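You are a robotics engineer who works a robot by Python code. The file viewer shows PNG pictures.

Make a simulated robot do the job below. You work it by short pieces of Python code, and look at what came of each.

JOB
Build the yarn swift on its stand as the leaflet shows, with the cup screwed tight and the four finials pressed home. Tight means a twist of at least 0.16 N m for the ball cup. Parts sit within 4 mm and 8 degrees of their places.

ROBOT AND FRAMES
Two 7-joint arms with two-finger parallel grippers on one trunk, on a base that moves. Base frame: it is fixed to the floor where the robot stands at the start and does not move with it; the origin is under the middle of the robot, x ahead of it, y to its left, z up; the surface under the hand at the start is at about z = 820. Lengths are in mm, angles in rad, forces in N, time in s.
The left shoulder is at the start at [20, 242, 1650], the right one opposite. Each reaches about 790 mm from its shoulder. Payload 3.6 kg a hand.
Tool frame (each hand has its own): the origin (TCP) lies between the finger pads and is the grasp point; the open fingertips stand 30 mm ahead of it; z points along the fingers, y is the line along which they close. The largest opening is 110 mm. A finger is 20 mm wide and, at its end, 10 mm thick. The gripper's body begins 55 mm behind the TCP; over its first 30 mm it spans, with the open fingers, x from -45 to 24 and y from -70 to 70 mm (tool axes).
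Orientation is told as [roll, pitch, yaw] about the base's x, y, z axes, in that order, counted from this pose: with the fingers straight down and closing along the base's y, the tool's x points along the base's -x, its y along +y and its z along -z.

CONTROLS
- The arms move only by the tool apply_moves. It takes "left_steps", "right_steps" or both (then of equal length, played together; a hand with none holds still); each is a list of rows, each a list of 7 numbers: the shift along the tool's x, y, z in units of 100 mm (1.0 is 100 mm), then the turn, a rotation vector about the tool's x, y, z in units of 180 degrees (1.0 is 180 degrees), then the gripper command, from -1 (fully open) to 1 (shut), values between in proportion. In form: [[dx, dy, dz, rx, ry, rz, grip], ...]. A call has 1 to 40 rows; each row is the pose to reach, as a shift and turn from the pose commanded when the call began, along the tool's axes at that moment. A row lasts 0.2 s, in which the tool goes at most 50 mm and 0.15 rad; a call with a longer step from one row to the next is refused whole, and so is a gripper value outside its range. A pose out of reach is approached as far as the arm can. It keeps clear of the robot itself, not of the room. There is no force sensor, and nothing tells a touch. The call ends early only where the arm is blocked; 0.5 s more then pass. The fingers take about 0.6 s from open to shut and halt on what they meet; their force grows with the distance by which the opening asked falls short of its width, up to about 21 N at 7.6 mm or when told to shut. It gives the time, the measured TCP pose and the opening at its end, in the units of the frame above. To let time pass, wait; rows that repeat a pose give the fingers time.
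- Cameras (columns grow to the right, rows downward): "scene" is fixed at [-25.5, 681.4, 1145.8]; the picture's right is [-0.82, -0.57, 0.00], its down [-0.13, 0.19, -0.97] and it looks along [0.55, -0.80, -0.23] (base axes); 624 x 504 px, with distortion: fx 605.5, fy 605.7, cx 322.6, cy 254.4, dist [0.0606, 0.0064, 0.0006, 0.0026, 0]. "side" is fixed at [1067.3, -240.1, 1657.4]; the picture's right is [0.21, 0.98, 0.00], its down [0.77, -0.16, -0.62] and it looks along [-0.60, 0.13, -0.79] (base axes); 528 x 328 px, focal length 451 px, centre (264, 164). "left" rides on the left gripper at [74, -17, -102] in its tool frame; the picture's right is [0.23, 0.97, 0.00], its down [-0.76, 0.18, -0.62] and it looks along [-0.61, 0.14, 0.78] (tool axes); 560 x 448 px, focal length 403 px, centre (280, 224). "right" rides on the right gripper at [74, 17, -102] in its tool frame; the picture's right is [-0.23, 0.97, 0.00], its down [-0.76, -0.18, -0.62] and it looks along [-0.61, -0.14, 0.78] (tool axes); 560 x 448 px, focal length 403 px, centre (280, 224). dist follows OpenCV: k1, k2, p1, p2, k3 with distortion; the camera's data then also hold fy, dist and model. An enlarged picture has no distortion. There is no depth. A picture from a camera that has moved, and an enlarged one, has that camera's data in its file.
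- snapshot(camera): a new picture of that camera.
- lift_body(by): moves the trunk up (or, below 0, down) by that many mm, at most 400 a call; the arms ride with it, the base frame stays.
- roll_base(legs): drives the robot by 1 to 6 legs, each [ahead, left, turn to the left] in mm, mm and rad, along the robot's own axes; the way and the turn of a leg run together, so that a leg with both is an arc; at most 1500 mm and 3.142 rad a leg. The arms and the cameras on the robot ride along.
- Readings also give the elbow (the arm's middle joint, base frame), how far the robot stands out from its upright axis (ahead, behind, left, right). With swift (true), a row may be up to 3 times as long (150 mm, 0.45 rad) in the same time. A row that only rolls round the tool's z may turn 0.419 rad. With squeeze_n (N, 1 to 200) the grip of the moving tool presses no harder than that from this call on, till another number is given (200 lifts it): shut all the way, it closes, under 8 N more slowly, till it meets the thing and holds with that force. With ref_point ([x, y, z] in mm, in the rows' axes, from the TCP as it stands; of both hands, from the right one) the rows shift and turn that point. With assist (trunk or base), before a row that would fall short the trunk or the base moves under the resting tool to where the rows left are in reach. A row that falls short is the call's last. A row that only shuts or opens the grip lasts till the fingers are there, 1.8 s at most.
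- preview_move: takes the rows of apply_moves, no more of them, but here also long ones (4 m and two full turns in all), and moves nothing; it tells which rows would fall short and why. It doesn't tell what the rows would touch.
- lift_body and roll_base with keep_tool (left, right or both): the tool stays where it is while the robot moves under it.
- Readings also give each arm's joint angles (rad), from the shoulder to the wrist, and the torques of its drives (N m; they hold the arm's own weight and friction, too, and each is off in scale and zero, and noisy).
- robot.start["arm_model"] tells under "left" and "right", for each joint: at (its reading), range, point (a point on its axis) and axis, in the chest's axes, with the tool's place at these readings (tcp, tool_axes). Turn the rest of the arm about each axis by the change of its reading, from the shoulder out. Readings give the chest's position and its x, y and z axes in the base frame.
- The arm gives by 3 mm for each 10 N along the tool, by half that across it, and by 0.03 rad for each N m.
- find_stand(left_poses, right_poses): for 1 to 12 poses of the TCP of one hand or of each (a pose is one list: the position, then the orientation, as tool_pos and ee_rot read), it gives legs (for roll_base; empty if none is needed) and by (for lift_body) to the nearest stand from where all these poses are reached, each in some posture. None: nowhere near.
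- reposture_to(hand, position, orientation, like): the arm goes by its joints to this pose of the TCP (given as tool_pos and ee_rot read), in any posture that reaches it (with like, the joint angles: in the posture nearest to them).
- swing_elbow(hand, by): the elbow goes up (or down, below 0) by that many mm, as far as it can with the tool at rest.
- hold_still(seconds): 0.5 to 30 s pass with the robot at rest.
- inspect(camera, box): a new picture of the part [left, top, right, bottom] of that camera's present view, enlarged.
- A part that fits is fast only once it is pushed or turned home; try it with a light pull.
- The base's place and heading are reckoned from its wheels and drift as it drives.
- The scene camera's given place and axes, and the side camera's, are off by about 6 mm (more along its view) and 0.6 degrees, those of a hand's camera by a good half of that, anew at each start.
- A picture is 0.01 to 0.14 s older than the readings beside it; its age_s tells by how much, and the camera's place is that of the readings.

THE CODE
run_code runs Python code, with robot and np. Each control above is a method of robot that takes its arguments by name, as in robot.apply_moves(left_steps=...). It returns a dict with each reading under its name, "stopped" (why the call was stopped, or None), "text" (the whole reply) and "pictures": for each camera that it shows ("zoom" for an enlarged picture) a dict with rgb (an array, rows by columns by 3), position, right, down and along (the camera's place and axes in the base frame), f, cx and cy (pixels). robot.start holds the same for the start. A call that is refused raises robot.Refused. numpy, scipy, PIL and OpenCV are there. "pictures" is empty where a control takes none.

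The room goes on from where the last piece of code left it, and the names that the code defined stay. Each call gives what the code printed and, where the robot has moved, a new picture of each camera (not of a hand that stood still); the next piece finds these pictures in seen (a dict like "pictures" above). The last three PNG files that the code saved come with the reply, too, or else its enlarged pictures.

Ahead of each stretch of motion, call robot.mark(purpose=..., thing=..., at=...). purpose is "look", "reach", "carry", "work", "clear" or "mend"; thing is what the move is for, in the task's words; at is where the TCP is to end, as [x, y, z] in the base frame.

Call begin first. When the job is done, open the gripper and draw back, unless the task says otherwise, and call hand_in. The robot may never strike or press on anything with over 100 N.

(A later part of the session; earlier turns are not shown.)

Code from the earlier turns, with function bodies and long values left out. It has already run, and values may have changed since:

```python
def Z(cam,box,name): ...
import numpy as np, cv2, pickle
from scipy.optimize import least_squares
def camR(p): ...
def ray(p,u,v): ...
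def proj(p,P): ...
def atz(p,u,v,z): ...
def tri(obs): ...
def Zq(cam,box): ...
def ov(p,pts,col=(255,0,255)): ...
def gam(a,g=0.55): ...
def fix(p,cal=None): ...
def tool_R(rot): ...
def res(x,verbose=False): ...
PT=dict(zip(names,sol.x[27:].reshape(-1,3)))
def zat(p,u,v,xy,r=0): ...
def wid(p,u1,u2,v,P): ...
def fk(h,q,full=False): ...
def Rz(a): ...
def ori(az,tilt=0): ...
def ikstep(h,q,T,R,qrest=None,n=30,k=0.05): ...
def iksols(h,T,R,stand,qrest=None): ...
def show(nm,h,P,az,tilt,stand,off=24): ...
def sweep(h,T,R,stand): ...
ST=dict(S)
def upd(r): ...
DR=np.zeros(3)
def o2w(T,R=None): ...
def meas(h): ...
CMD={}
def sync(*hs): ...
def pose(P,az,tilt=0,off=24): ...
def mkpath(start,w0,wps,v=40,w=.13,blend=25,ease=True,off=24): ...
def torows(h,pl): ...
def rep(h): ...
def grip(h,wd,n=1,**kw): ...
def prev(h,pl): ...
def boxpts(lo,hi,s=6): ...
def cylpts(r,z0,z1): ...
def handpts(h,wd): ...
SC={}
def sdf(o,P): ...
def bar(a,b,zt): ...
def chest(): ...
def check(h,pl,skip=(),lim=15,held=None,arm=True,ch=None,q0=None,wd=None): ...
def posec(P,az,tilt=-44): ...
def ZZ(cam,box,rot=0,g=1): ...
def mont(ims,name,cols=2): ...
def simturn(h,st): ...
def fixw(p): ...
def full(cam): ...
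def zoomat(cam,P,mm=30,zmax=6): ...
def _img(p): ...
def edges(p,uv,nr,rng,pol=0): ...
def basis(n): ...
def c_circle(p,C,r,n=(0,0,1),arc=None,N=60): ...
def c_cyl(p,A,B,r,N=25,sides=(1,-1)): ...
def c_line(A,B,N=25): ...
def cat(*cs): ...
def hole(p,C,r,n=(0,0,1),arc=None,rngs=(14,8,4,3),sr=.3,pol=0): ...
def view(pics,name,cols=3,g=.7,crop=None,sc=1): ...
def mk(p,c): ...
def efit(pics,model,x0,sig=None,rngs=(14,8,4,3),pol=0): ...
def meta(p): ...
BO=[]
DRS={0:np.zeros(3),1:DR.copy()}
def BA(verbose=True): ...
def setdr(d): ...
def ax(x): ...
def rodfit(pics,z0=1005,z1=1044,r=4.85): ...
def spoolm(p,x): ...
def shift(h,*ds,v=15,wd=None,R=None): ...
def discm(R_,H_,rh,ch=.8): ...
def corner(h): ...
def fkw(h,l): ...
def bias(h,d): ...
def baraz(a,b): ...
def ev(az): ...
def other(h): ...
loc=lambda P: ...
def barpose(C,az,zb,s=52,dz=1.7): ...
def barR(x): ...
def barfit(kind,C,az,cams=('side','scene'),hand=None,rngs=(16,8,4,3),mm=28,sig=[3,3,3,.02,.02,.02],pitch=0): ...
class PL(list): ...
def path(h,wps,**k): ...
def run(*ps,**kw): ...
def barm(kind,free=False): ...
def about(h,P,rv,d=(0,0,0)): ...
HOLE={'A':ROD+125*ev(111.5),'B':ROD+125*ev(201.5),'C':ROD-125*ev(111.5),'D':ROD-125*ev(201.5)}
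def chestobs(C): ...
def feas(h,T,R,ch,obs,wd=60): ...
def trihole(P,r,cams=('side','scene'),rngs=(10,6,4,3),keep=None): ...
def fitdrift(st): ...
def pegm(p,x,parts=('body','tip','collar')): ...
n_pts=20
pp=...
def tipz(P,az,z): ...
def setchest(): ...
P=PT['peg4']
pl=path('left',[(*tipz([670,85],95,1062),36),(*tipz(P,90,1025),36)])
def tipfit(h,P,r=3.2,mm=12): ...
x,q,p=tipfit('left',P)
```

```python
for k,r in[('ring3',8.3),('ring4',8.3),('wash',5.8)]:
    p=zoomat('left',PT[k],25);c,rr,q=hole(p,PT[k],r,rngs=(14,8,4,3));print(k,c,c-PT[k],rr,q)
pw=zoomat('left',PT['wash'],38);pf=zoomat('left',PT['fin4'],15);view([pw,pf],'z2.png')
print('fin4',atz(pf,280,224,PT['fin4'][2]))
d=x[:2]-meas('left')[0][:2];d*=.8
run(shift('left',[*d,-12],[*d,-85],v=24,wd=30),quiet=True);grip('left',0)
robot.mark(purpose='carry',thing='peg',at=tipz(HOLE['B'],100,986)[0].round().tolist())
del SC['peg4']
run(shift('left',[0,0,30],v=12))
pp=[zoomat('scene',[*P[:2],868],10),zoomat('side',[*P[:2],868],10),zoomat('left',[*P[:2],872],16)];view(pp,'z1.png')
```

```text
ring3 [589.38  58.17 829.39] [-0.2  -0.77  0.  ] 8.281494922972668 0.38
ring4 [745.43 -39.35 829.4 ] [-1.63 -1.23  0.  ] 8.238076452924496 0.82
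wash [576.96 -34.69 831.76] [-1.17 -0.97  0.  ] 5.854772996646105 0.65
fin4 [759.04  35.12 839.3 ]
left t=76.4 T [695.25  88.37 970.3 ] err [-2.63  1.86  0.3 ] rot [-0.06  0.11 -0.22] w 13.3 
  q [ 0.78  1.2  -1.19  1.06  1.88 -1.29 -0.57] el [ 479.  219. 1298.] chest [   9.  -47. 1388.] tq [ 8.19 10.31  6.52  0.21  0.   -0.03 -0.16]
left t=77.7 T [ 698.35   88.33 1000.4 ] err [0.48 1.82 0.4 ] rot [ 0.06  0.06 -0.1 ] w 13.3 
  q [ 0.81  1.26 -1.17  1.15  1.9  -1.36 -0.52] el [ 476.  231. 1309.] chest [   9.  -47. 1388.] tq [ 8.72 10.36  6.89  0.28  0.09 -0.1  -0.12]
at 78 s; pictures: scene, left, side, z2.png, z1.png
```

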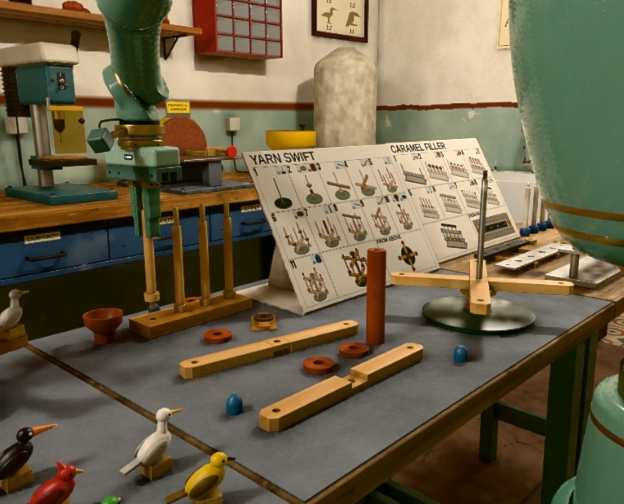

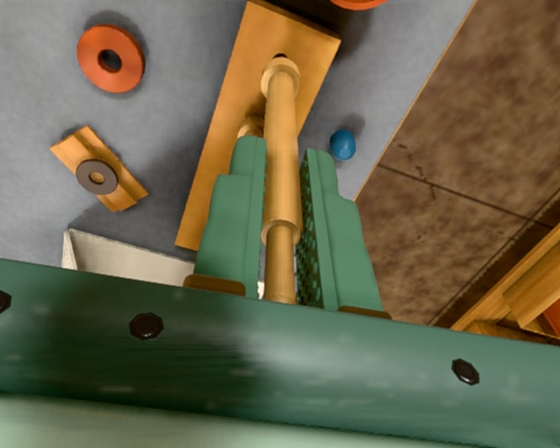

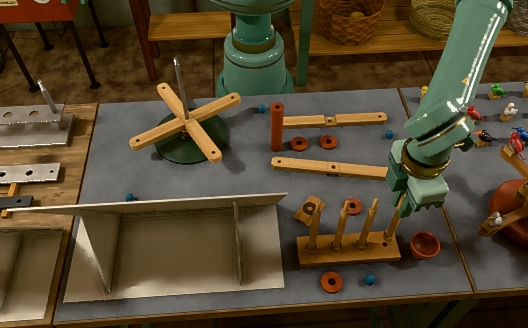

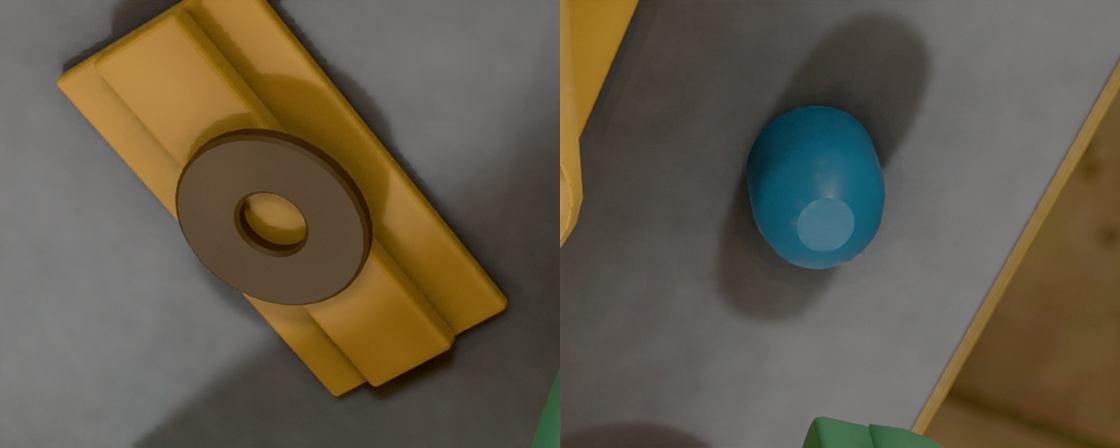

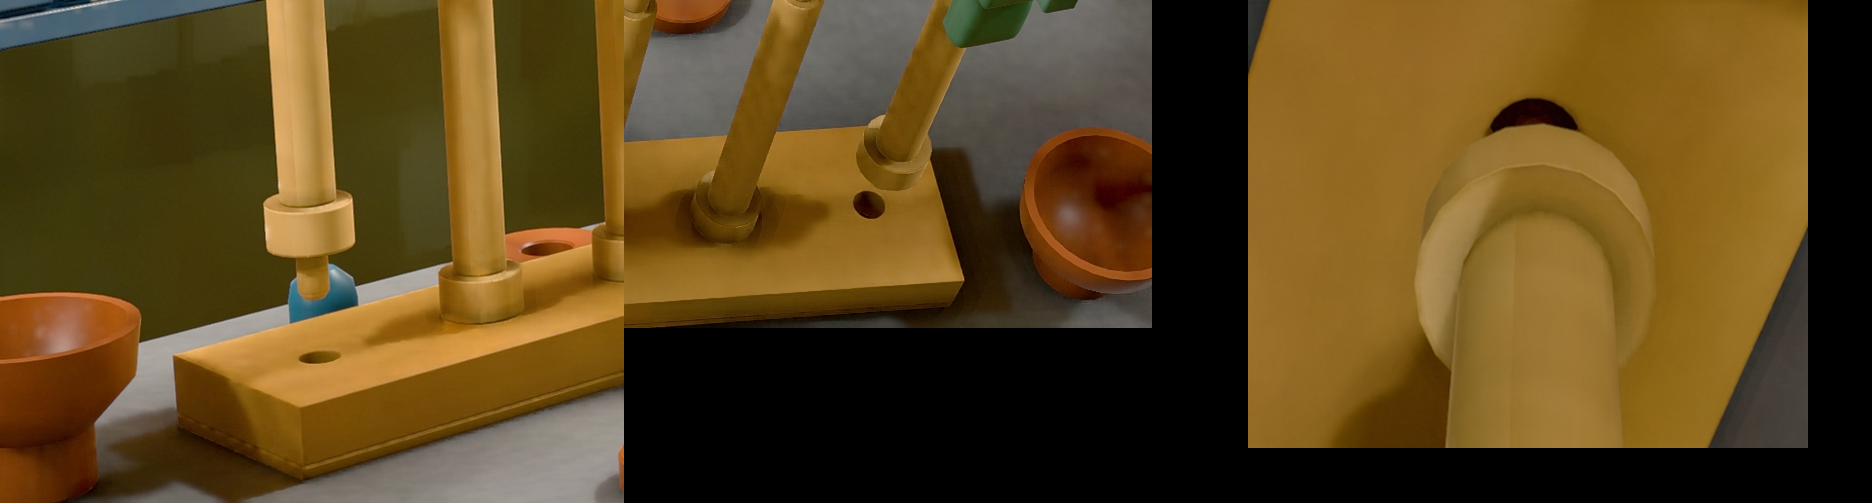

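```python
def pegpts(): return np.vstack([cylpts(7,-35,130),cylpts(11,118,130),cylpts(4,130,144)])
def pegpose(P,az,zc): return tipz(P,az,zc+100)   # zc: underside of the collar
pl=path('left',[pegpose([680,85],90,915),pegpose([540,0],95,930),pegpose([465,-125],100,930),pegpose([350,-172],100,930),pegpose([235,-255],100,930),pegpose([196,-303],100,925),pegpose(HOLE['B'],100,907)],blend=16)
check('left',pl,held=pegpts(),lim=25);run(pl)
def pegm(p,x):
    n=ax(x);C=x[:3];v=p['position']-C;el=v[2]/np.linalg.norm(v)
    cs=[c_cyl(p,C+n*18,C+n*88,6.93,24),c_circle(p,C+n*.3,11,n,(-75,75),20),c_cyl(p,C+n*1.5,C+n*10.5,11,8)]
    if el<.5: cs.append(c_cyl(p,C-n*5,C-n*11,4.0,8))
    return cat(*cs)
def pegfit(hn,zc,cams=('scene','side')):
    P=HOLE[hn];pp=[zoomat(c,[*P[:2],z],10) for c in cams for z in(zc+5,zc+60)]
    x,q=efit(pp,pegm,[*P[:2],zc,0,0],[3,3,2,.02,.02],(16,10,5,3))
    pin=x[:3]-14*ax(x);print('peg',x[:3],np.degrees(x[3:]),q,'pin-hole',pin-P)
    return x,pin,pp
x,pin,pp=pegfit('B',907);view(pp+[zoomat('left',[*HOLE['B'][:2],900],16)],'z1.png',cols=3,sc=.8)
```

```text
left 19 rows; held-X2 7@18; held-rack 22@0
  qend [ 1.05  0.11 -1.52  1.7   1.68 -1.99  1.64] 
  qmin [ 0.82  0.11 -1.52  1.24  1.68 -2.02 -0.45] qmax [ 1.09  1.44 -1.17  2.13  1.91 -1.39  1.7 ]
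left t=81.9 T [ 191.1 -306.5 1035.4] err [-1.76  1.   -1.6 ] rot [-0.02  0.11 -0.19] w 13.3 
  q [ 1.05  0.11 -1.52  1.7   1.68 -1.98  1.64] el [ 385.  -91. 1228.] chest [   8.  -46. 1390.] tq [11.06 -2.54  7.5   3.48 -0.05  0.07 -0.21]
peg [ 192.94 -307.41  905.86] [0.14 0.01] [0.82, 0.72, 0.96, 0.98] pin-hole [0.04 0.1  5.95]
at 82 s; pictures: scene, left, side, z1.png
```

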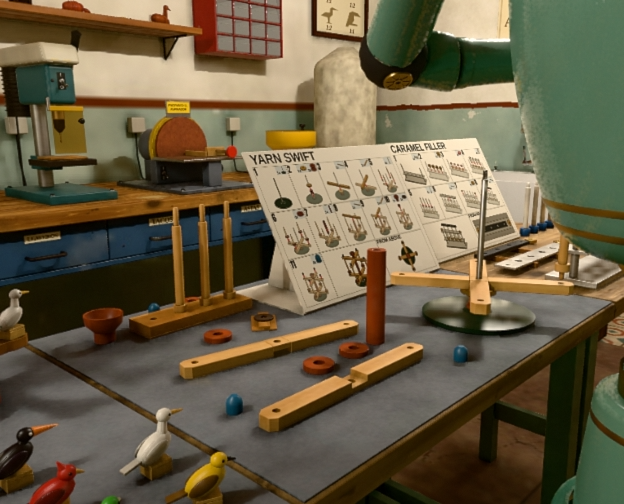

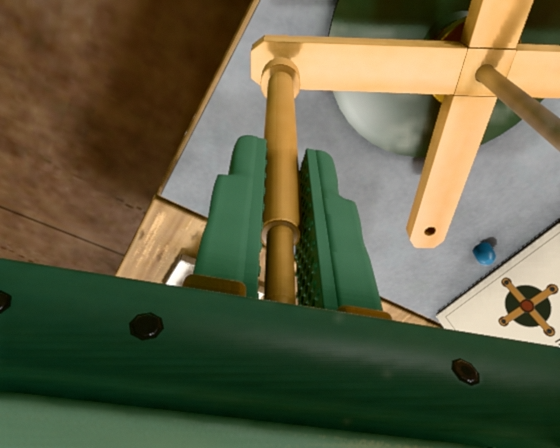

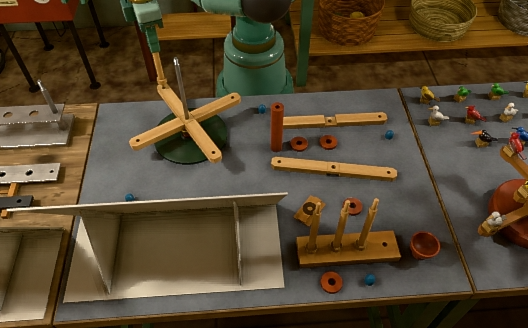

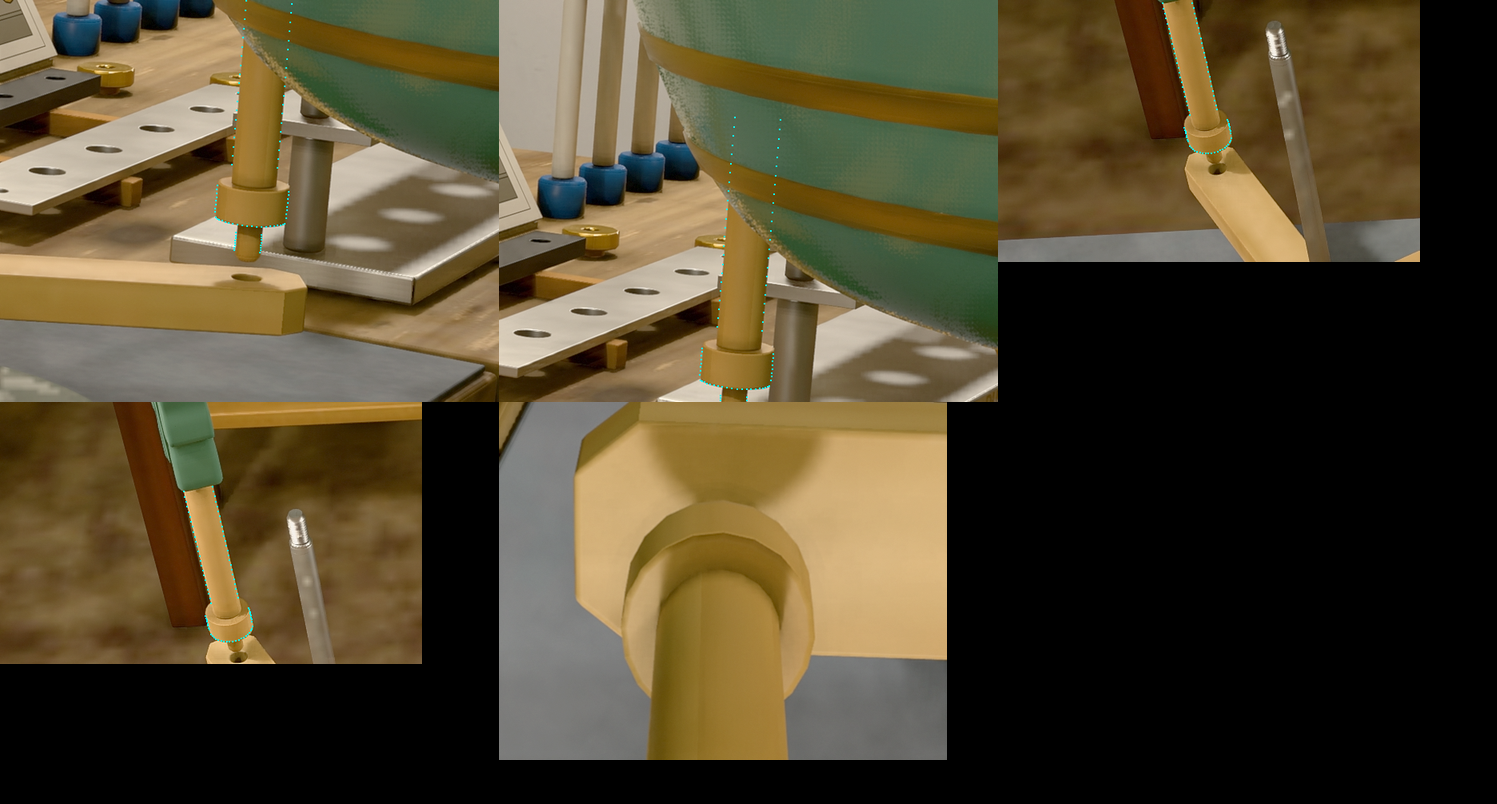

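```python
OPP={'A':'C','C':'A','B':'D','D':'B'}
def crosstilt(hn):
    "height change of the arm 75 mm toward the hole, from its edges in the scene camera"
    az=np.degrees(np.arctan2(*(HOLE[hn]-HOLE[OPP[hn]])[1::-1]));c=(HOLE[hn]+HOLE[OPP[hn]])/2
    x,pics=barfit('D',[*c[:2],870.6],az,sig=[1,1,1,.02,.03,.01],rngs=(8,5,3));return x
def insert(hn,x,pin):
    d=HOLE[hn]-pin;h0=-d[2]
    run(shift('left',[*d[:2],-min(2,h0-2)],[*d[:2],-h0-4],v=5),quiet=True)
    x,pin,pp=pegfit(hn,x[2]-h0-4);xb=crosstilt(hn)
    if abs(np.degrees(xb[4]))>.5 or np.abs((pin-HOLE[hn])[:2]).max()>1.0: view(pp,'z1.png',cols=2);return False
    d=(HOLE[hn]-pin)*.5
    run(shift('left',[*d[:2],HOLE[hn][2]+.4-x[2]],v=6),quiet=True)
    x,pin,pp=pegfit(hn,886.5);xb=crosstilt(hn);view([pp[0],pp[2]],'z1.png',cols=2,sc=.8)
    return abs(x[2]-886.3)<1.3 and abs(np.degrees(xb[4]))<.6
print(insert('B',x,pin))
```

```text
peg [ 192.98 -307.14  896.63] [ 0.2  -0.05] [0.7, 0.76, 0.96, 0.96] pin-hole [ 0.06  0.38 -3.29]
bar [ 309.02 -261.89  870.53] [-158.59   -0.03    0.57] [0.39, 0.52, 0.38, 0.33, 0.41, 0.3]
peg [ 193.15 -308.18  885.78] [ 0.14 -0.05] [0.67, 0.67, 0.96, 0.94] pin-hole [  0.25  -0.66 -14.13]
bar [ 308.93 -261.92  870.53] [-158.37    0.06    0.61] [0.39, 0.52, 0.36, 0.33, 0.43, 0.25]
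True
at 84 s; pictures: scene, left, side, z1.png
```

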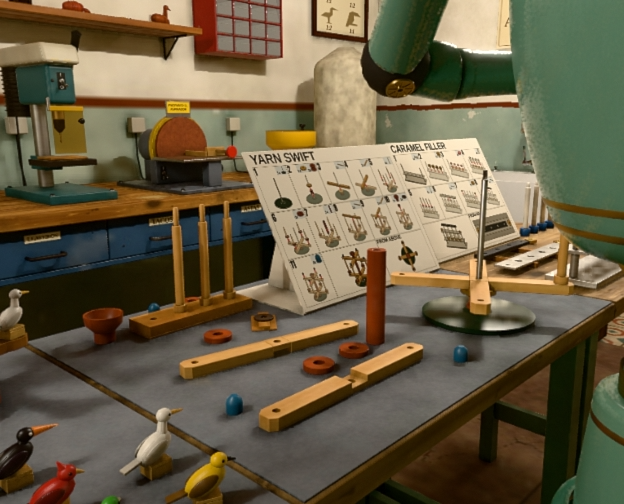

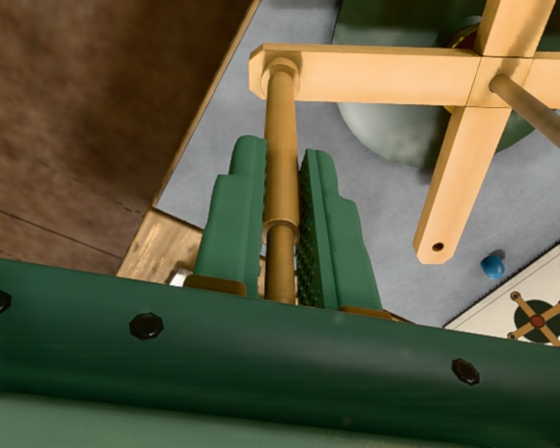

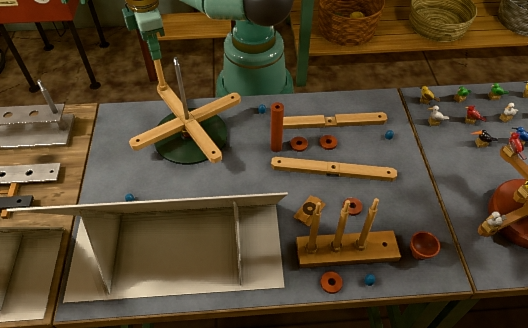

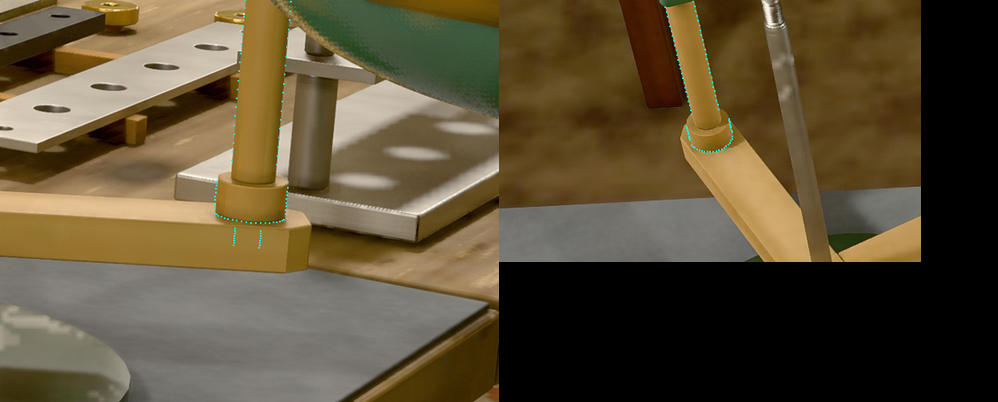

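```python
def release_peg(hn,az,nxt,via=()):
    P=HOLE[hn];robot.mark(purpose='clear',thing='peg',at=[*(P[:2]+40*ev(az)[:2]).round().tolist(),1110])
    grip('left',36,quiet=True);SC['p'+hn]=('cyl',P,7,886,1054)
    T,R=CMD['left']
    return [(T+14*ev(az)+[0,0,45],R,36),(T+45*ev(az)+[0,0,95],R,36),*via,*nxt]
def pegreach(k):
    P=PT[k];return [(*tipz([P[0]-45,P[1]+12],90,1068),36),(*tipz(P,90,1025),36)]
def pegtake(k,hn):
    P=PT[k];x,q,p=tipfit('left',P);d=x[:2]-meas('left')[0][:2];print('tip',x-P,q,'shift',d)
    assert q[0]>.35 and np.abs(d).max()<4.5
    d*=.8;run(shift('left',[*d,-12],[*d,-85],v=24,wd=30),quiet=True);grip('left',0);del SC[k]
    assert 11<ST['left_grip_width']<15
    robot.mark(purpose='carry',thing='peg',at=tipz(HOLE[hn],100,986)[0].round().tolist())
w=release_peg('B',100,pegreach('peg3'),via=[tipz([400,-120],95,1090)])
pl=path('left',w,blend=16);check('left',pl,lim=20)
robot.mark(purpose='reach',thing='peg',at=tipz(PT['peg3'],90,940)[0].round().tolist())
run(pl)
def holes(ks):
    for k in ks:
        x,q=trihole(HOLE[k],4.58,rngs=(14,8,4,3));print(k,x,x-HOLE[k],q);HOLE[k]=x
holes('ACD')
x,pin,pp=pegfit('B',886);view([pp[0],pp[2]],'z1.png',cols=2,sc=.8)
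```

```text
left 20 rows; cam-chest 7@2; fing-pB 11@0
  qend [ 0.87  1.24 -1.06  1.27  1.88 -1.59 -0.28] 
  qmin [ 0.86  0.12 -1.53  1.27  1.68 -2.08 -0.28] qmax [ 1.23  1.44 -1.06  2.26  1.94 -1.59  1.88]
left t=89.4 T [ 690.56   38.86 1057.3 ] err [-0.35  0.75  2.3 ] rot [ 0.06 -0.06  0.01] w 36.4 
  q [ 0.88  1.25 -1.08  1.28  1.89 -1.58 -0.28] el [ 480.  226. 1322.] chest [   8.  -46. 1390.] tq [ 8.68  9.35  7.35  0.97 -0.09  0.05 -0.14]
A [ 263.11 -145.63  886.01] [-0.06 -0.02 -0.  ] [1.0, 1.0]
C [ 354.49 -378.02  885.67] [ 0.01  0.01 -0.03] [1.0, 0.72]
D [ 425.27 -215.81  885.94] [-0.16  0.33  0.1 ] [1.0, 0.97]
peg [ 193.18 -307.9   885.77] [ 0.01 -0.03] [0.7, 0.73, 0.95, 0.98] pin-hole [  0.32  -0.39 -14.15]
at 89 s; pictures: scene, left, side, z1.png
```

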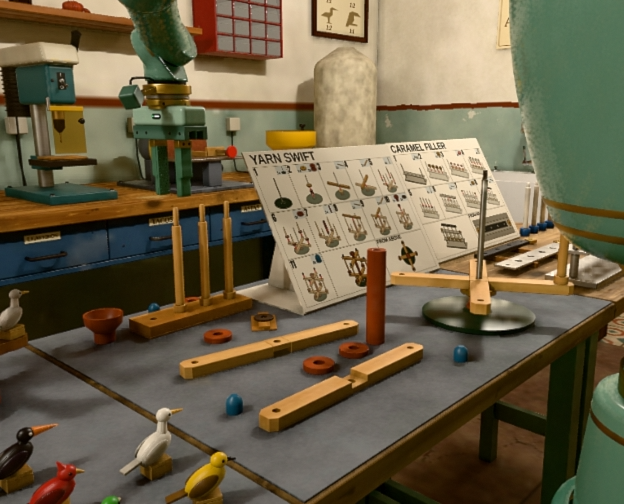

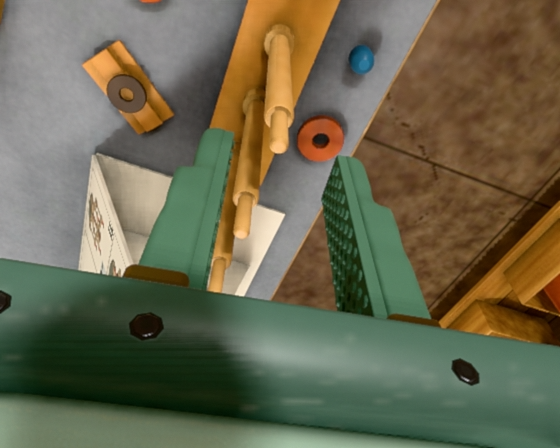

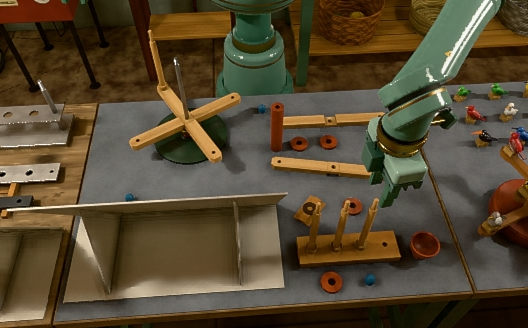

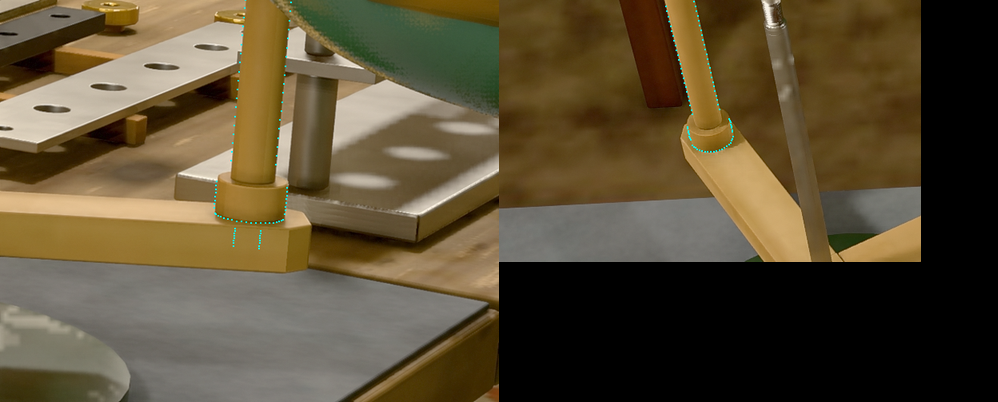

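```python
srcc=open('mot.py').read();i=srcc.index('def check(')
exec(srcc[i:].replace("    print(h,len(pl)","    global WORST;WORST=worst\n    print(h,len(pl)").replace("print('  qend',qs[-1],'\\n  qmin',qs.min(0),'qmax',qs.max(0))","print('  qmin',qs.min(0),'qmax',qs.max(0))"))
def safe(pl,m=4,ok=(),**k):
    check(pl.h,pl,**k);bad={a:b for a,b in WORST.items() if b[0]<m and a[1] not in ok}
    assert not bad,bad
    return pl
P=PT['peg3'];pegtake('peg3','D')
T,R=CMD['left']
pl=path('left',[(T+[0,0,36],R,None,18),pegpose([650,40],90,915),pegpose([530,-20],95,930),pegpose([460,-140],100,930),pegpose([428,-211],100,926),pegpose(HOLE['D'],100,907)],blend=12)
run(safe(pl,held=pegpts(),lim=25,ok=('rack',)))
x,pin,pp=pegfit('D',907);view([pp[0],pp[2]],'z2.png',cols=2,sc=.8)
```

```text
tip [ 0.35 -1.81 -0.05] [0.53] shift [ 0.69 -2.56]
left t=91.4 T [693.1   37.01 971.4 ] err [1.64 0.95 1.4 ] rot [ 0.06 -0.06  0.01] w 13.0 
  q [ 0.78  1.1  -1.09  1.06  1.78 -1.39 -0.44] el [ 478.  191. 1276.] chest [   8.  -46. 1390.] tq [10.29  9.85  6.75  1.06  0.05 -0.12 -0.12]
left 14 rows; held-rack -9@0; held-X2 7@13; held-table 9@0; body-peg2 21@0
  qmin [ 0.79  0.7  -1.27  1.09  1.69 -1.91 -0.42] qmax [ 1.    1.37 -1.08  1.99  1.85 -1.41  1.06]
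left t=94.6 T [ 425.91 -216.09 1036.6 ] err [ 0.63 -0.28 -0.4 ] rot [ 0.03  0.18 -0.42] w 13.0 
  q [ 1.    0.71 -1.3   1.78  1.7  -1.85  1.03] el [ 478.   64. 1251.] chest [   9.  -48. 1388.] tq [11.57  2.06  7.6   2.97 -0.07  0.05 -0.2 ]
peg [ 424.77 -214.29  906.61] [0.54 0.01] [0.83, 0.88, 0.96, 0.96] pin-hole [-0.64  1.51  6.67]
at 95 s; pictures: scene, left, side, z2.png
```

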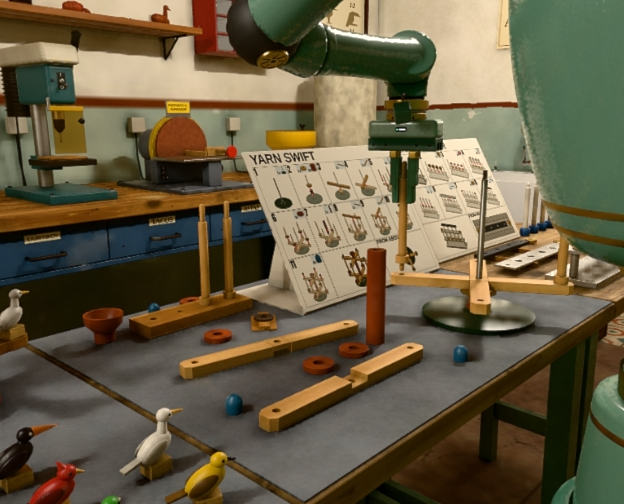

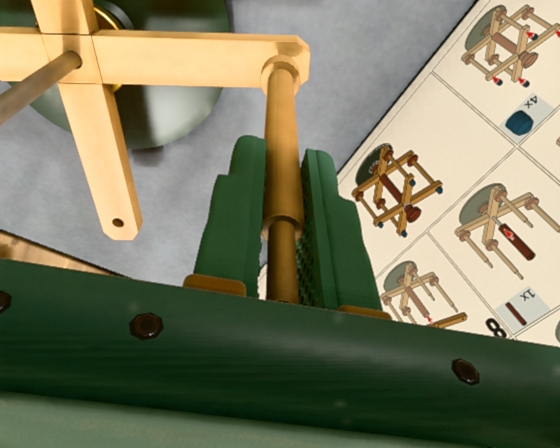

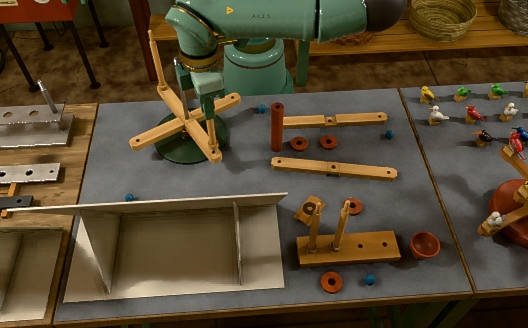

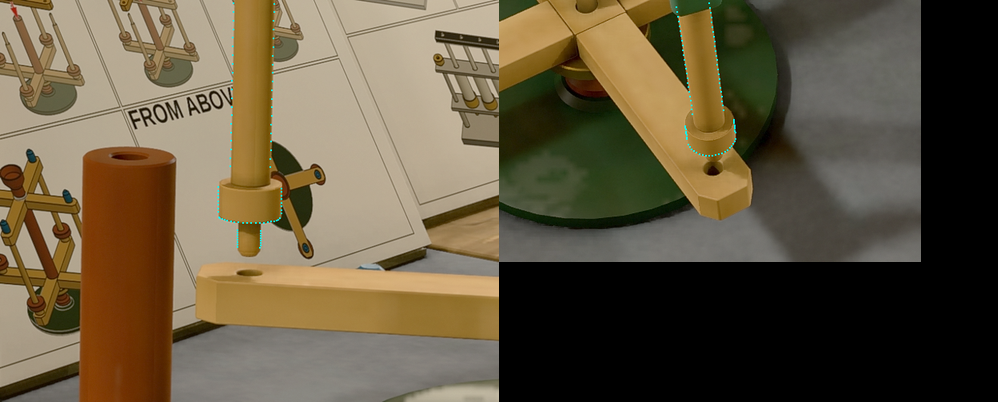

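```python
ok=insert('D',x,pin);print(ok)
if ok:
    w=release_peg('D',100,pegreach('peg2'),via=[tipz([520,-70],95,1085)])
    pl=safe(path('left',w,blend=16),lim=20)
    robot.mark(purpose='reach',thing='peg',at=tipz(PT['peg2'],90,940)[0].round().tolist())
    run(pl);holes('AC');x,pin,pp=pegfit('D',886)
```

```text
peg [ 425.66 -215.81  896.5 ] [0.46 0.06] [0.78, 0.86, 0.93, 0.93] pin-hole [ 0.28 -0.02 -3.44]
bar [ 308.93 -261.91  870.53] [21.31 -0.02 -0.64] [0.36, 0.49, 0.31, 0.24, 0.4, 0.29]
peg [ 425.02 -216.17  885.37] [0.31 0.16] [0.65, 0.67, 0.89, 0.9] pin-hole [ -0.32  -0.4  -14.56]
bar [ 308.78 -261.88  870.55] [21.44  0.23 -0.59] [0.38, 0.5, 0.27, 0.23, 0.41, 0.24]
True
left 13 rows; fing-pD 11@0
  qmin [ 0.93  0.72 -1.3   1.27  1.69 -1.97 -0.17] qmax [ 1.11  1.32 -1.07  2.06  1.93 -1.66  1.19]
left t=100.7 T [ 684.09  -11.48 1058.  ] err [0.47 0.15 3.  ] rot [ 0.17 -0.11 -0.16] w 36.1 
  q [ 0.95  1.15 -1.09  1.27  1.86 -1.66 -0.17] el [ 490.  191. 1305.] chest [   8.  -47. 1388.] tq [10.02  7.95  7.19  1.42 -0.07  0.06 -0.13]
A [ 263.18 -145.59  886.01] [ 0.06  0.04 -0.01] [1.0, 1.0]
C [ 354.5  -378.02  885.68] [0.01 0.   0.02] [1.0, 0.65]
peg [ 425.02 -216.26  885.65] [0.05 0.09] [0.67, 0.72, 0.9, 0.9] pin-hole [ -0.26  -0.47 -14.29]
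at 101 s; pictures: scene, left, side, z1.png
```

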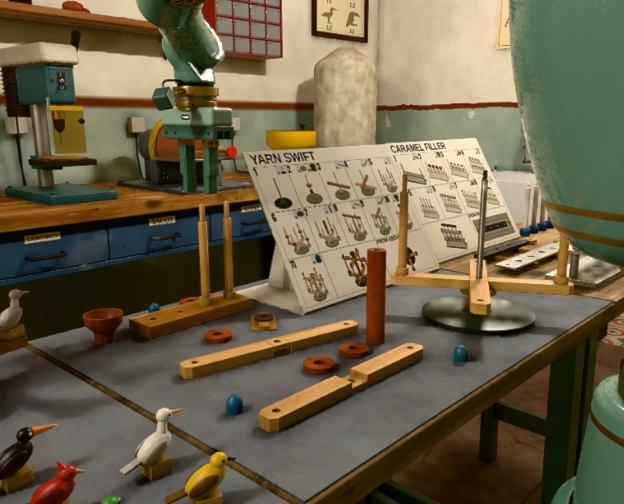

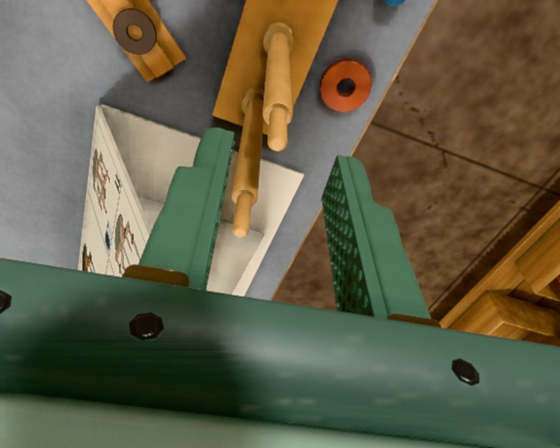

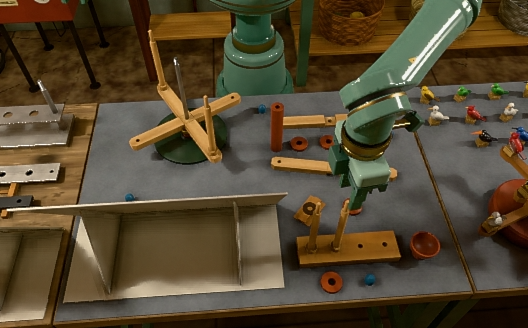

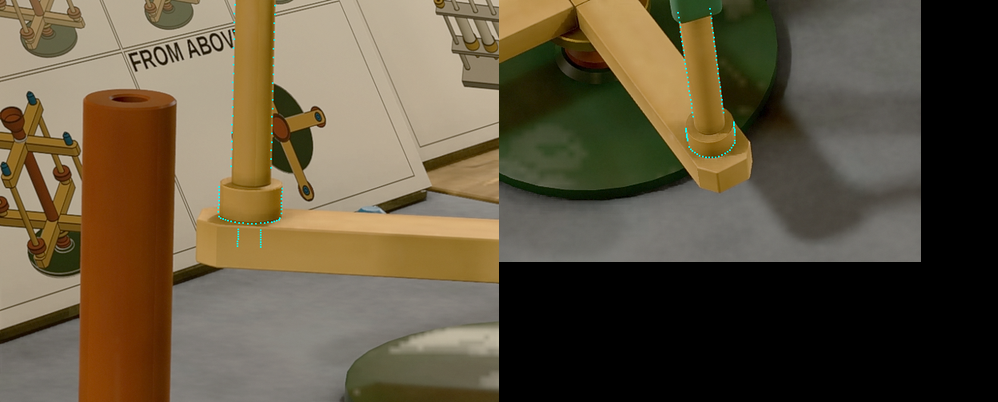

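```python
pegtake('peg2','C')
T,R=CMD['left']
pl=path('left',[(T+[0,0,36],R,None,18),pegpose([640,-5],90,915),pegpose([520,-60],95,930),pegpose([485,-200],100,930),pegpose([440,-310],100,930),pegpose([359,-375],100,926),pegpose(HOLE['C'],100,907)],blend=12)
run(safe(pl,held=pegpts(),lim=25,ok=('rack',)))
x,pin,pp=pegfit('C',907);view(pp,'z2.png',cols=4,sc=.7)
```

```text
tip [ 1.45 -0.75  0.  ] [0.5] shift [ 0.98 -0.9 ]
left t=102.9 T [685.1  -12.26 969.9 ] err [ 0.71  0.1  -0.1 ] rot [ 0.29 -0.   -0.16] w 13.3 
  q [ 0.83  1.01 -1.09  1.06  1.74 -1.45 -0.34] el [ 480.  165. 1268.] chest [   8.  -47. 1388.] tq [11.17  7.72  6.38  0.97  0.03 -0.05 -0.23]
left 18 rows; held-rack -9@0; held-X1 7@17; held-table 9@0; body-peg1 21@0; fing-pD 24@12
  qmin [ 0.84  0.14 -1.33  1.08  1.67 -1.92 -0.31] qmax [ 1.15  1.26 -1.09  1.93  1.82 -1.47  1.05]
left t=107.0 T [ 355.99 -377.75 1037.  ] err [ 1.49  0.27 -0.  ] rot [-0.07  0.05 -0.31] w 13.3 
  q [ 1.13  0.15 -1.34  1.2   1.67 -1.86  1.02] el [ 404.  -95. 1253.] chest [   9.  -47. 1388.] tq [14.62 -1.21  6.9   3.38  0.03  0.03 -0.21]
peg [ 356.31 -377.96  906.54] [0.49 0.41] [0.65, 0.67, 0.94, 0.94] pin-hole [ 1.69 -0.04  6.86]
at 107 s; pictures: scene, left, side, z2.png
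```

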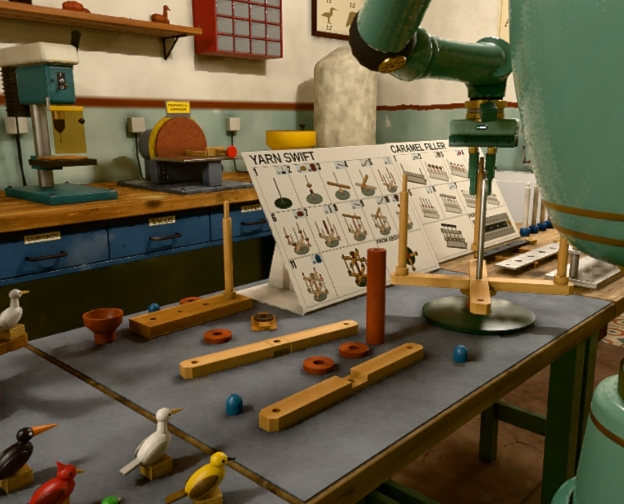

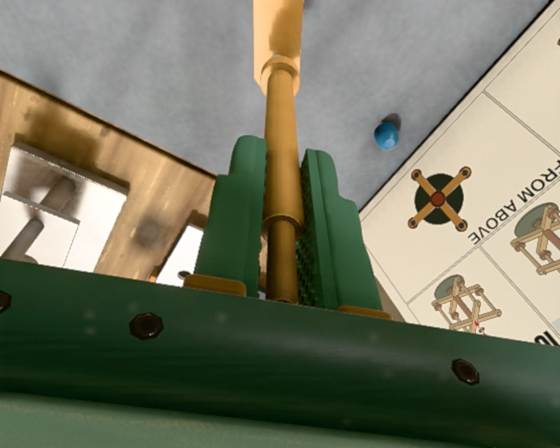

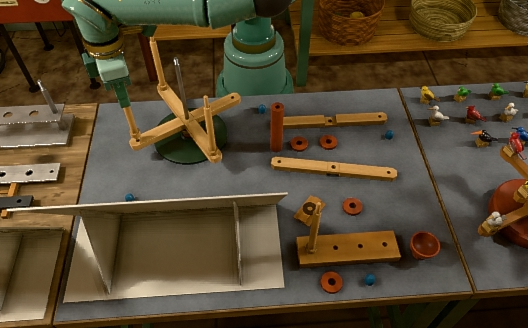

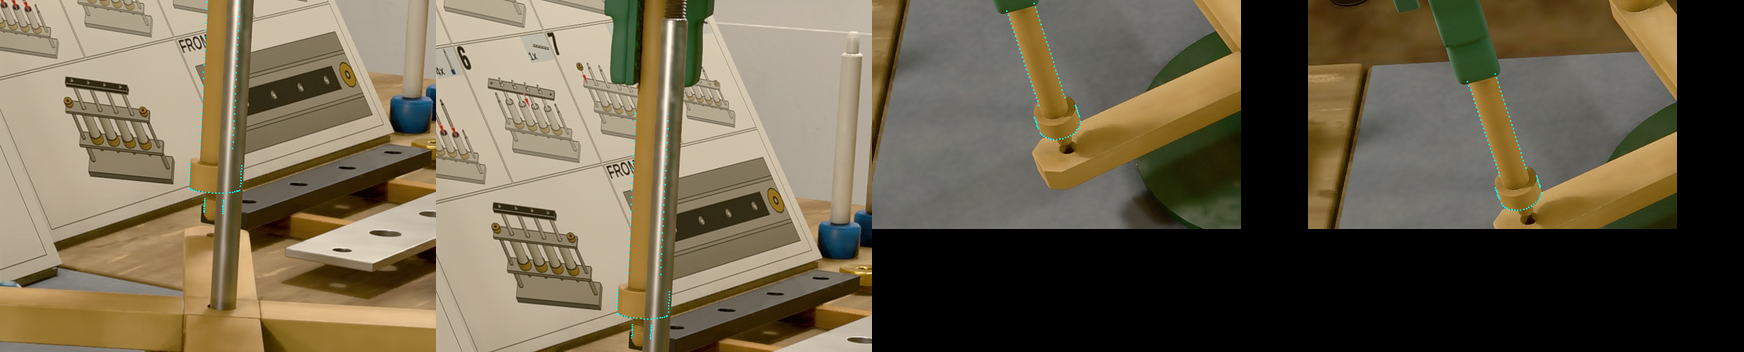

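```python
ok=insert('C',x,pin);print(ok)
if ok:
    w=release_peg('C',100,pegreach('peg1'),via=[tipz([470,-150],95,1092),tipz([570,-55],92,1080)])
    pl=safe(path('left',w,blend=16),lim=25)
    robot.mark(purpose='reach',thing='peg',at=tipz(PT['peg1'],90,940)[0].round().tolist())
    run(pl);holes('A');x,pin,pp=pegfit('C',886)
    check('left',shift('left',[0,0,-85]),lim=25)
    view([zoomat('side',[690,-100,1070],40),zoomat('scene',[690,-100,1070],40)],'z2.png')
```

```text
peg [ 353.23 -378.25  895.83] [0.02 0.33] [0.53, 0.57, 0.94, 0.93] pin-hole [-1.28 -0.31 -3.85]
bar [ 308.97 -261.7   870.58] [-69.18   0.09   0.3 ] [0.47, 0.53, 0.37, 0.67, 0.69, 0.72]
False
at 108 s; pictures: scene, left, side, z1.png
```

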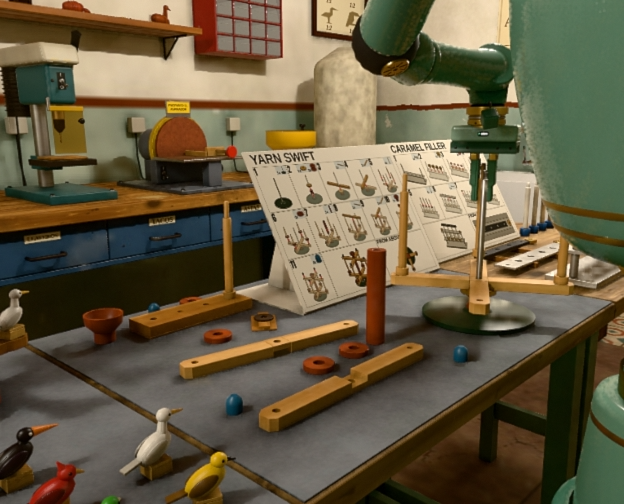

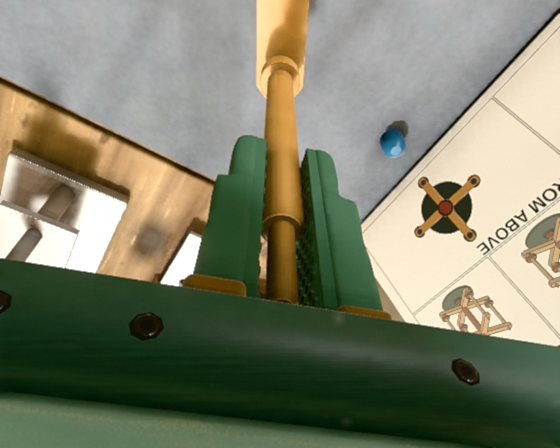

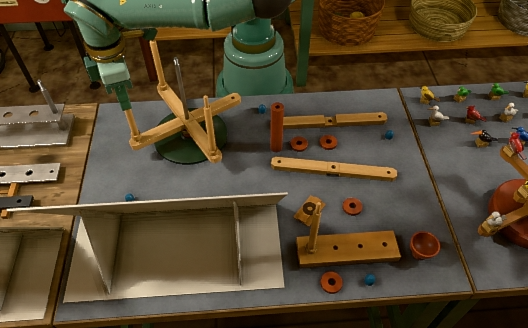

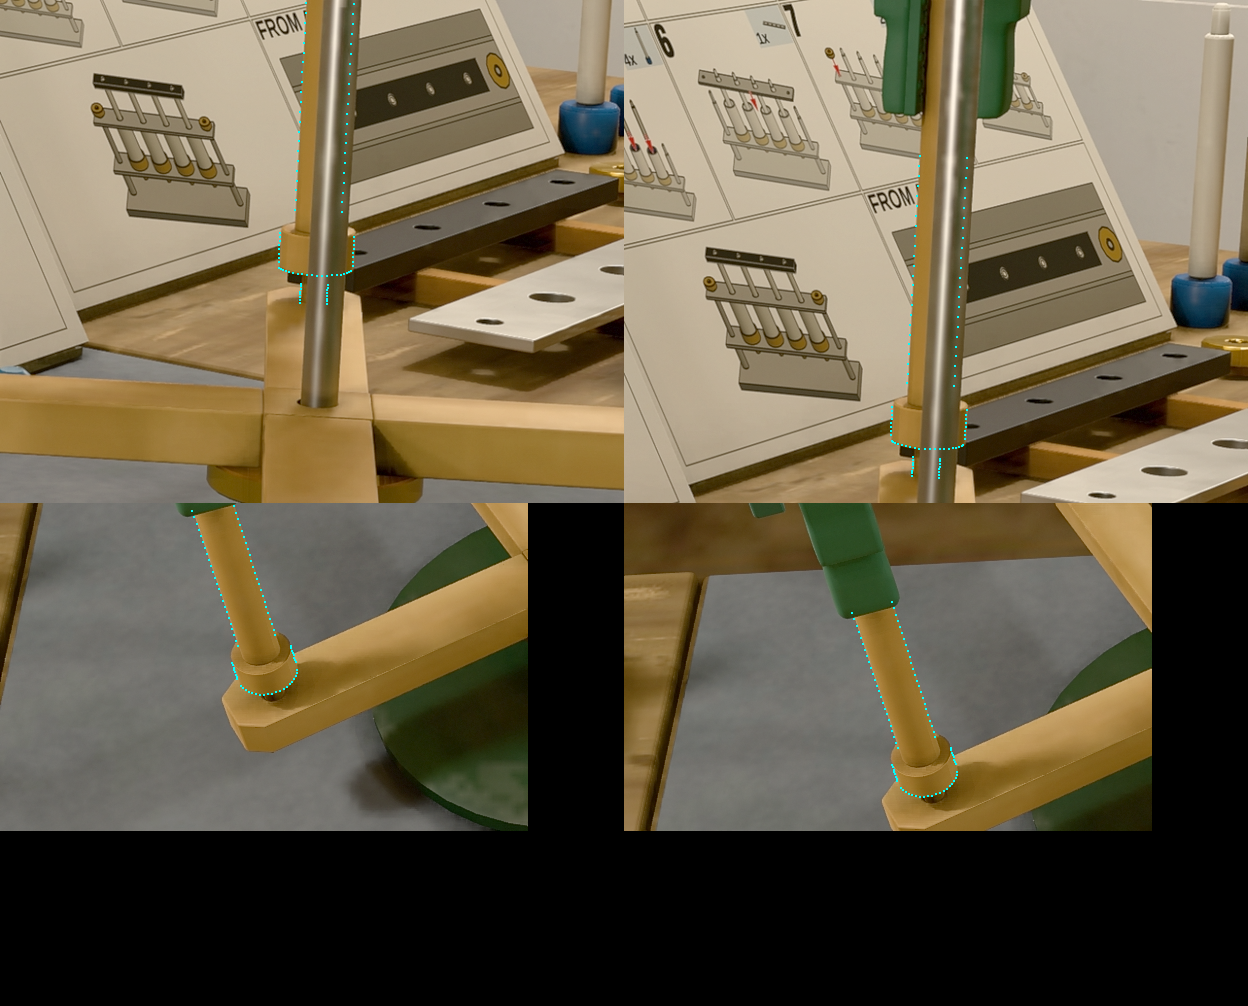

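```python
HOLE['C'][:2]=[353.4,-378.4]
run(shift('left',[.2,0,-9.5],v=6),quiet=True)
x,pin,pp=pegfit('C',886.3);xb=crosstilt('C')
if abs(x[2]-886.1)<1.3 and abs(np.degrees(xb[4]))<.6:
    w=release_peg('C',100,pegreach('peg1'),via=[tipz([470,-150],95,1092),tipz([570,-55],92,1080)])
    pl=safe(path('left',w,blend=16),lim=25)
    robot.mark(purpose='reach',thing='peg',at=tipz(PT['peg1'],90,940)[0].round().tolist())
    run(pl);holes('A');x,pin,pp=pegfit('C',886)
    check('left',shift('left',[0,0,-85]),lim=25)
    view([zoomat('side',[690,-100,1070],40),zoomat('scene',[690,-100,1070],40)],'z2.png')
```

```text
peg [ 353.46 -378.65  885.63] [0.21 0.4 ] [0.56, 0.57, 0.9, 0.9] pin-hole [  0.01  -0.34 -14.06]
bar [ 308.9  -261.66  870.6 ] [-69.17   0.36   0.23] [0.44, 0.53, 0.32, 0.67, 0.65, 0.72]
left 16 rows; fing-pC 11@0; fing-peg1 21@15; body-pC 25@0
  qmin [ 0.94  0.17 -1.35  1.23  1.68 -2.05 -0.07] qmax [ 1.22  1.24 -1.01  1.98  1.96 -1.75  1.29]
left t=114.1 T [ 677.09  -60.64 1056.3 ] err [0.09 0.09 1.3 ] rot [ 0.29 -0.11 -0.05] w 36.0 
  q [ 0.98  1.02 -1.06  1.22  1.82 -1.73 -0.07] el [ 494.  156. 1295.] chest [   9.  -48. 1390.] tq [12.08  6.03  7.09  1.81  0.02 -0.1  -0.1 ]
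A [ 264.72 -145.01  886.15] [1.55 0.58 0.14] [1.0, 1.0]
peg [ 353.07 -378.56  885.73] [-0.17 -0.05] [0.6, 0.66, 0.88, 0.9] pin-hole [ -0.29  -0.14 -13.95]
left 7 rows; fing-peg1 11@1; body-leaf 12@6; body-peg1 18@6
  qmin [ 0.87  0.89 -1.06  1.    1.68 -1.7  -0.26] qmax [ 0.96  1.01 -1.06  1.21  1.8  -1.5  -0.09]
at 114 s; pictures: scene, left, side, z2.png
```

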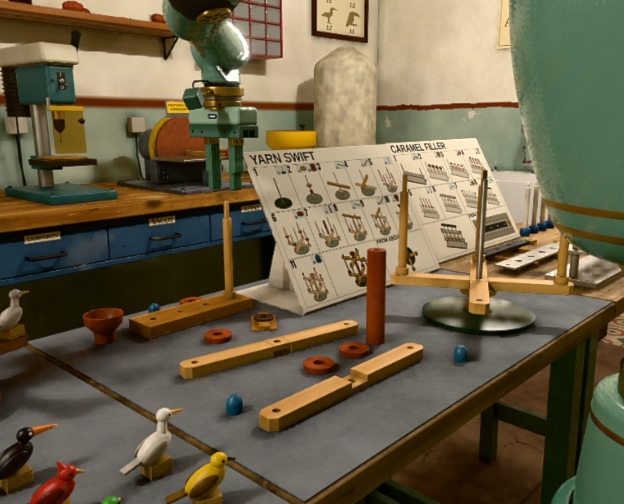

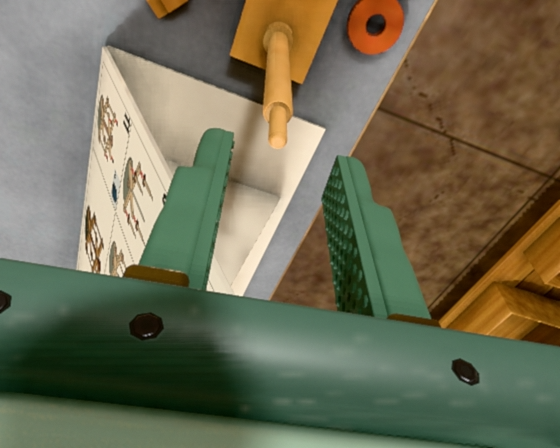

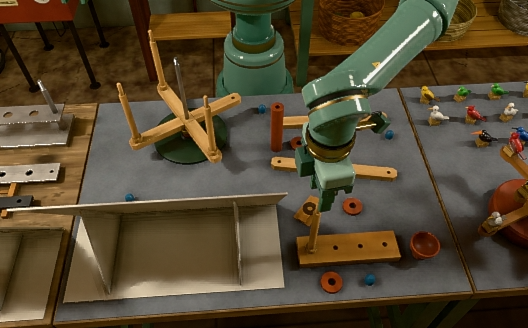

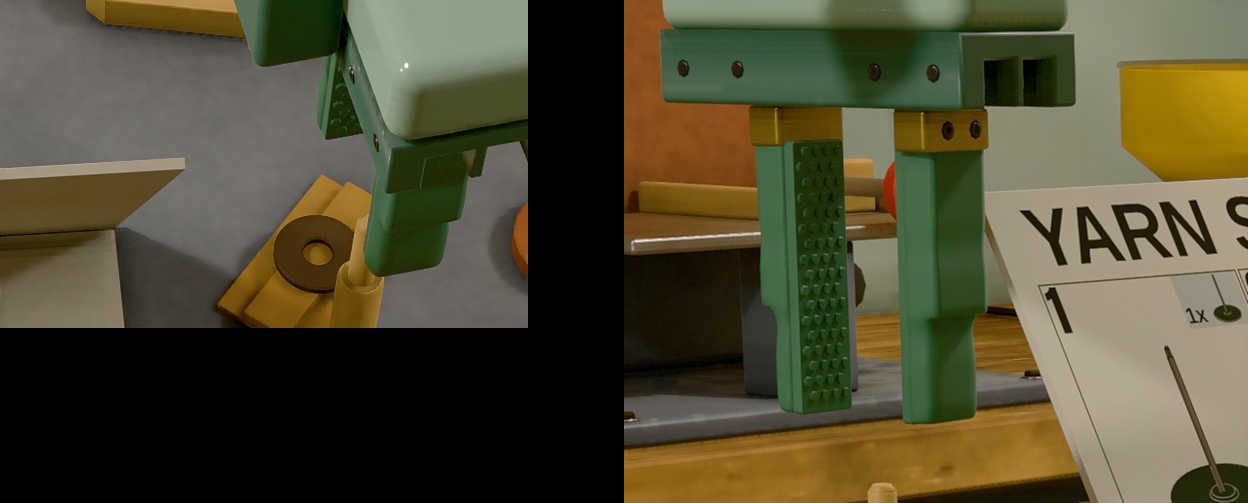

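```python
fl=fixw(full('left'));e0=np.array([551.1,-103.9,820]);e1=np.array([694.9,-122.5,1085]);print(proj(fl,np.array([e0+(e1-e0)*s for s in(0,.3,.5,.7)])))
pegtake('peg1','A')
T,R=CMD['left']
pl=path('left',[(T+[0,2,36],R,None,18),pegpose([640,-40],90,915),pegpose([520,-50],92,930),pegpose([440,-130],95,930),pegpose([370,-140],95,930),pegpose([269,-145],95,926),pegpose(HOLE['A'],95,907)],blend=12)
run(safe(pl,held=pegpts(),lim=25,ok=('rack',)))
x,pin,pp=pegfit('A',907);view(pp,'z2.png',cols=4,sc=.7)
```

```text
[[112.64  48.06]
 [140.93 105.16]
 [166.96 157.7 ]
 [202.33 229.08]]
tip [-0.11 -1.16 -0.1 ] [0.55] shift [-0.2  -1.25]
left t=116.0 T [676.61 -61.65 969.4 ] err [-0.23  0.07 -0.6 ] rot [ 0.4  -0.   -0.05] w 13.1 
  q [ 0.87  0.89 -1.06  1.    1.67 -1.51 -0.25] el [ 478.  129. 1257.] chest [   9.  -48. 1390.] tq [12.56  6.38  6.25  1.73  0.02  0.03 -0.12]
left 15 rows; held-rack -10@0; held-X1 7@14; held-table 9@0; body-leaf 12@0
  qmin [ 0.81  0.66 -1.47  1.03  1.6  -2.07 -0.24] qmax [ 0.92  1.25 -1.05  2.31  1.8  -1.53  1.61]
left t=119.5 T [ 264.35 -146.38 1037.  ] err [-0.37 -1.37 -0.  ] rot [-0.05 -0.12 -0.18] w 13.1 
  q [ 0.89  0.66 -1.48  2.28  1.6  -2.04  1.59] el [ 459.   66. 1220.] chest [   9.  -48. 1390.] tq [ 7.95  0.77  6.01  3.47 -0.05  0.09 -0.23]
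peg [ 266.07 -146.63  907.45] [-0.08  0.26] [0.78, 0.65, 0.92, 0.98] pin-hole [ 1.36 -1.69  7.31]
at 119 s; pictures: scene, left, side, z2.png
```

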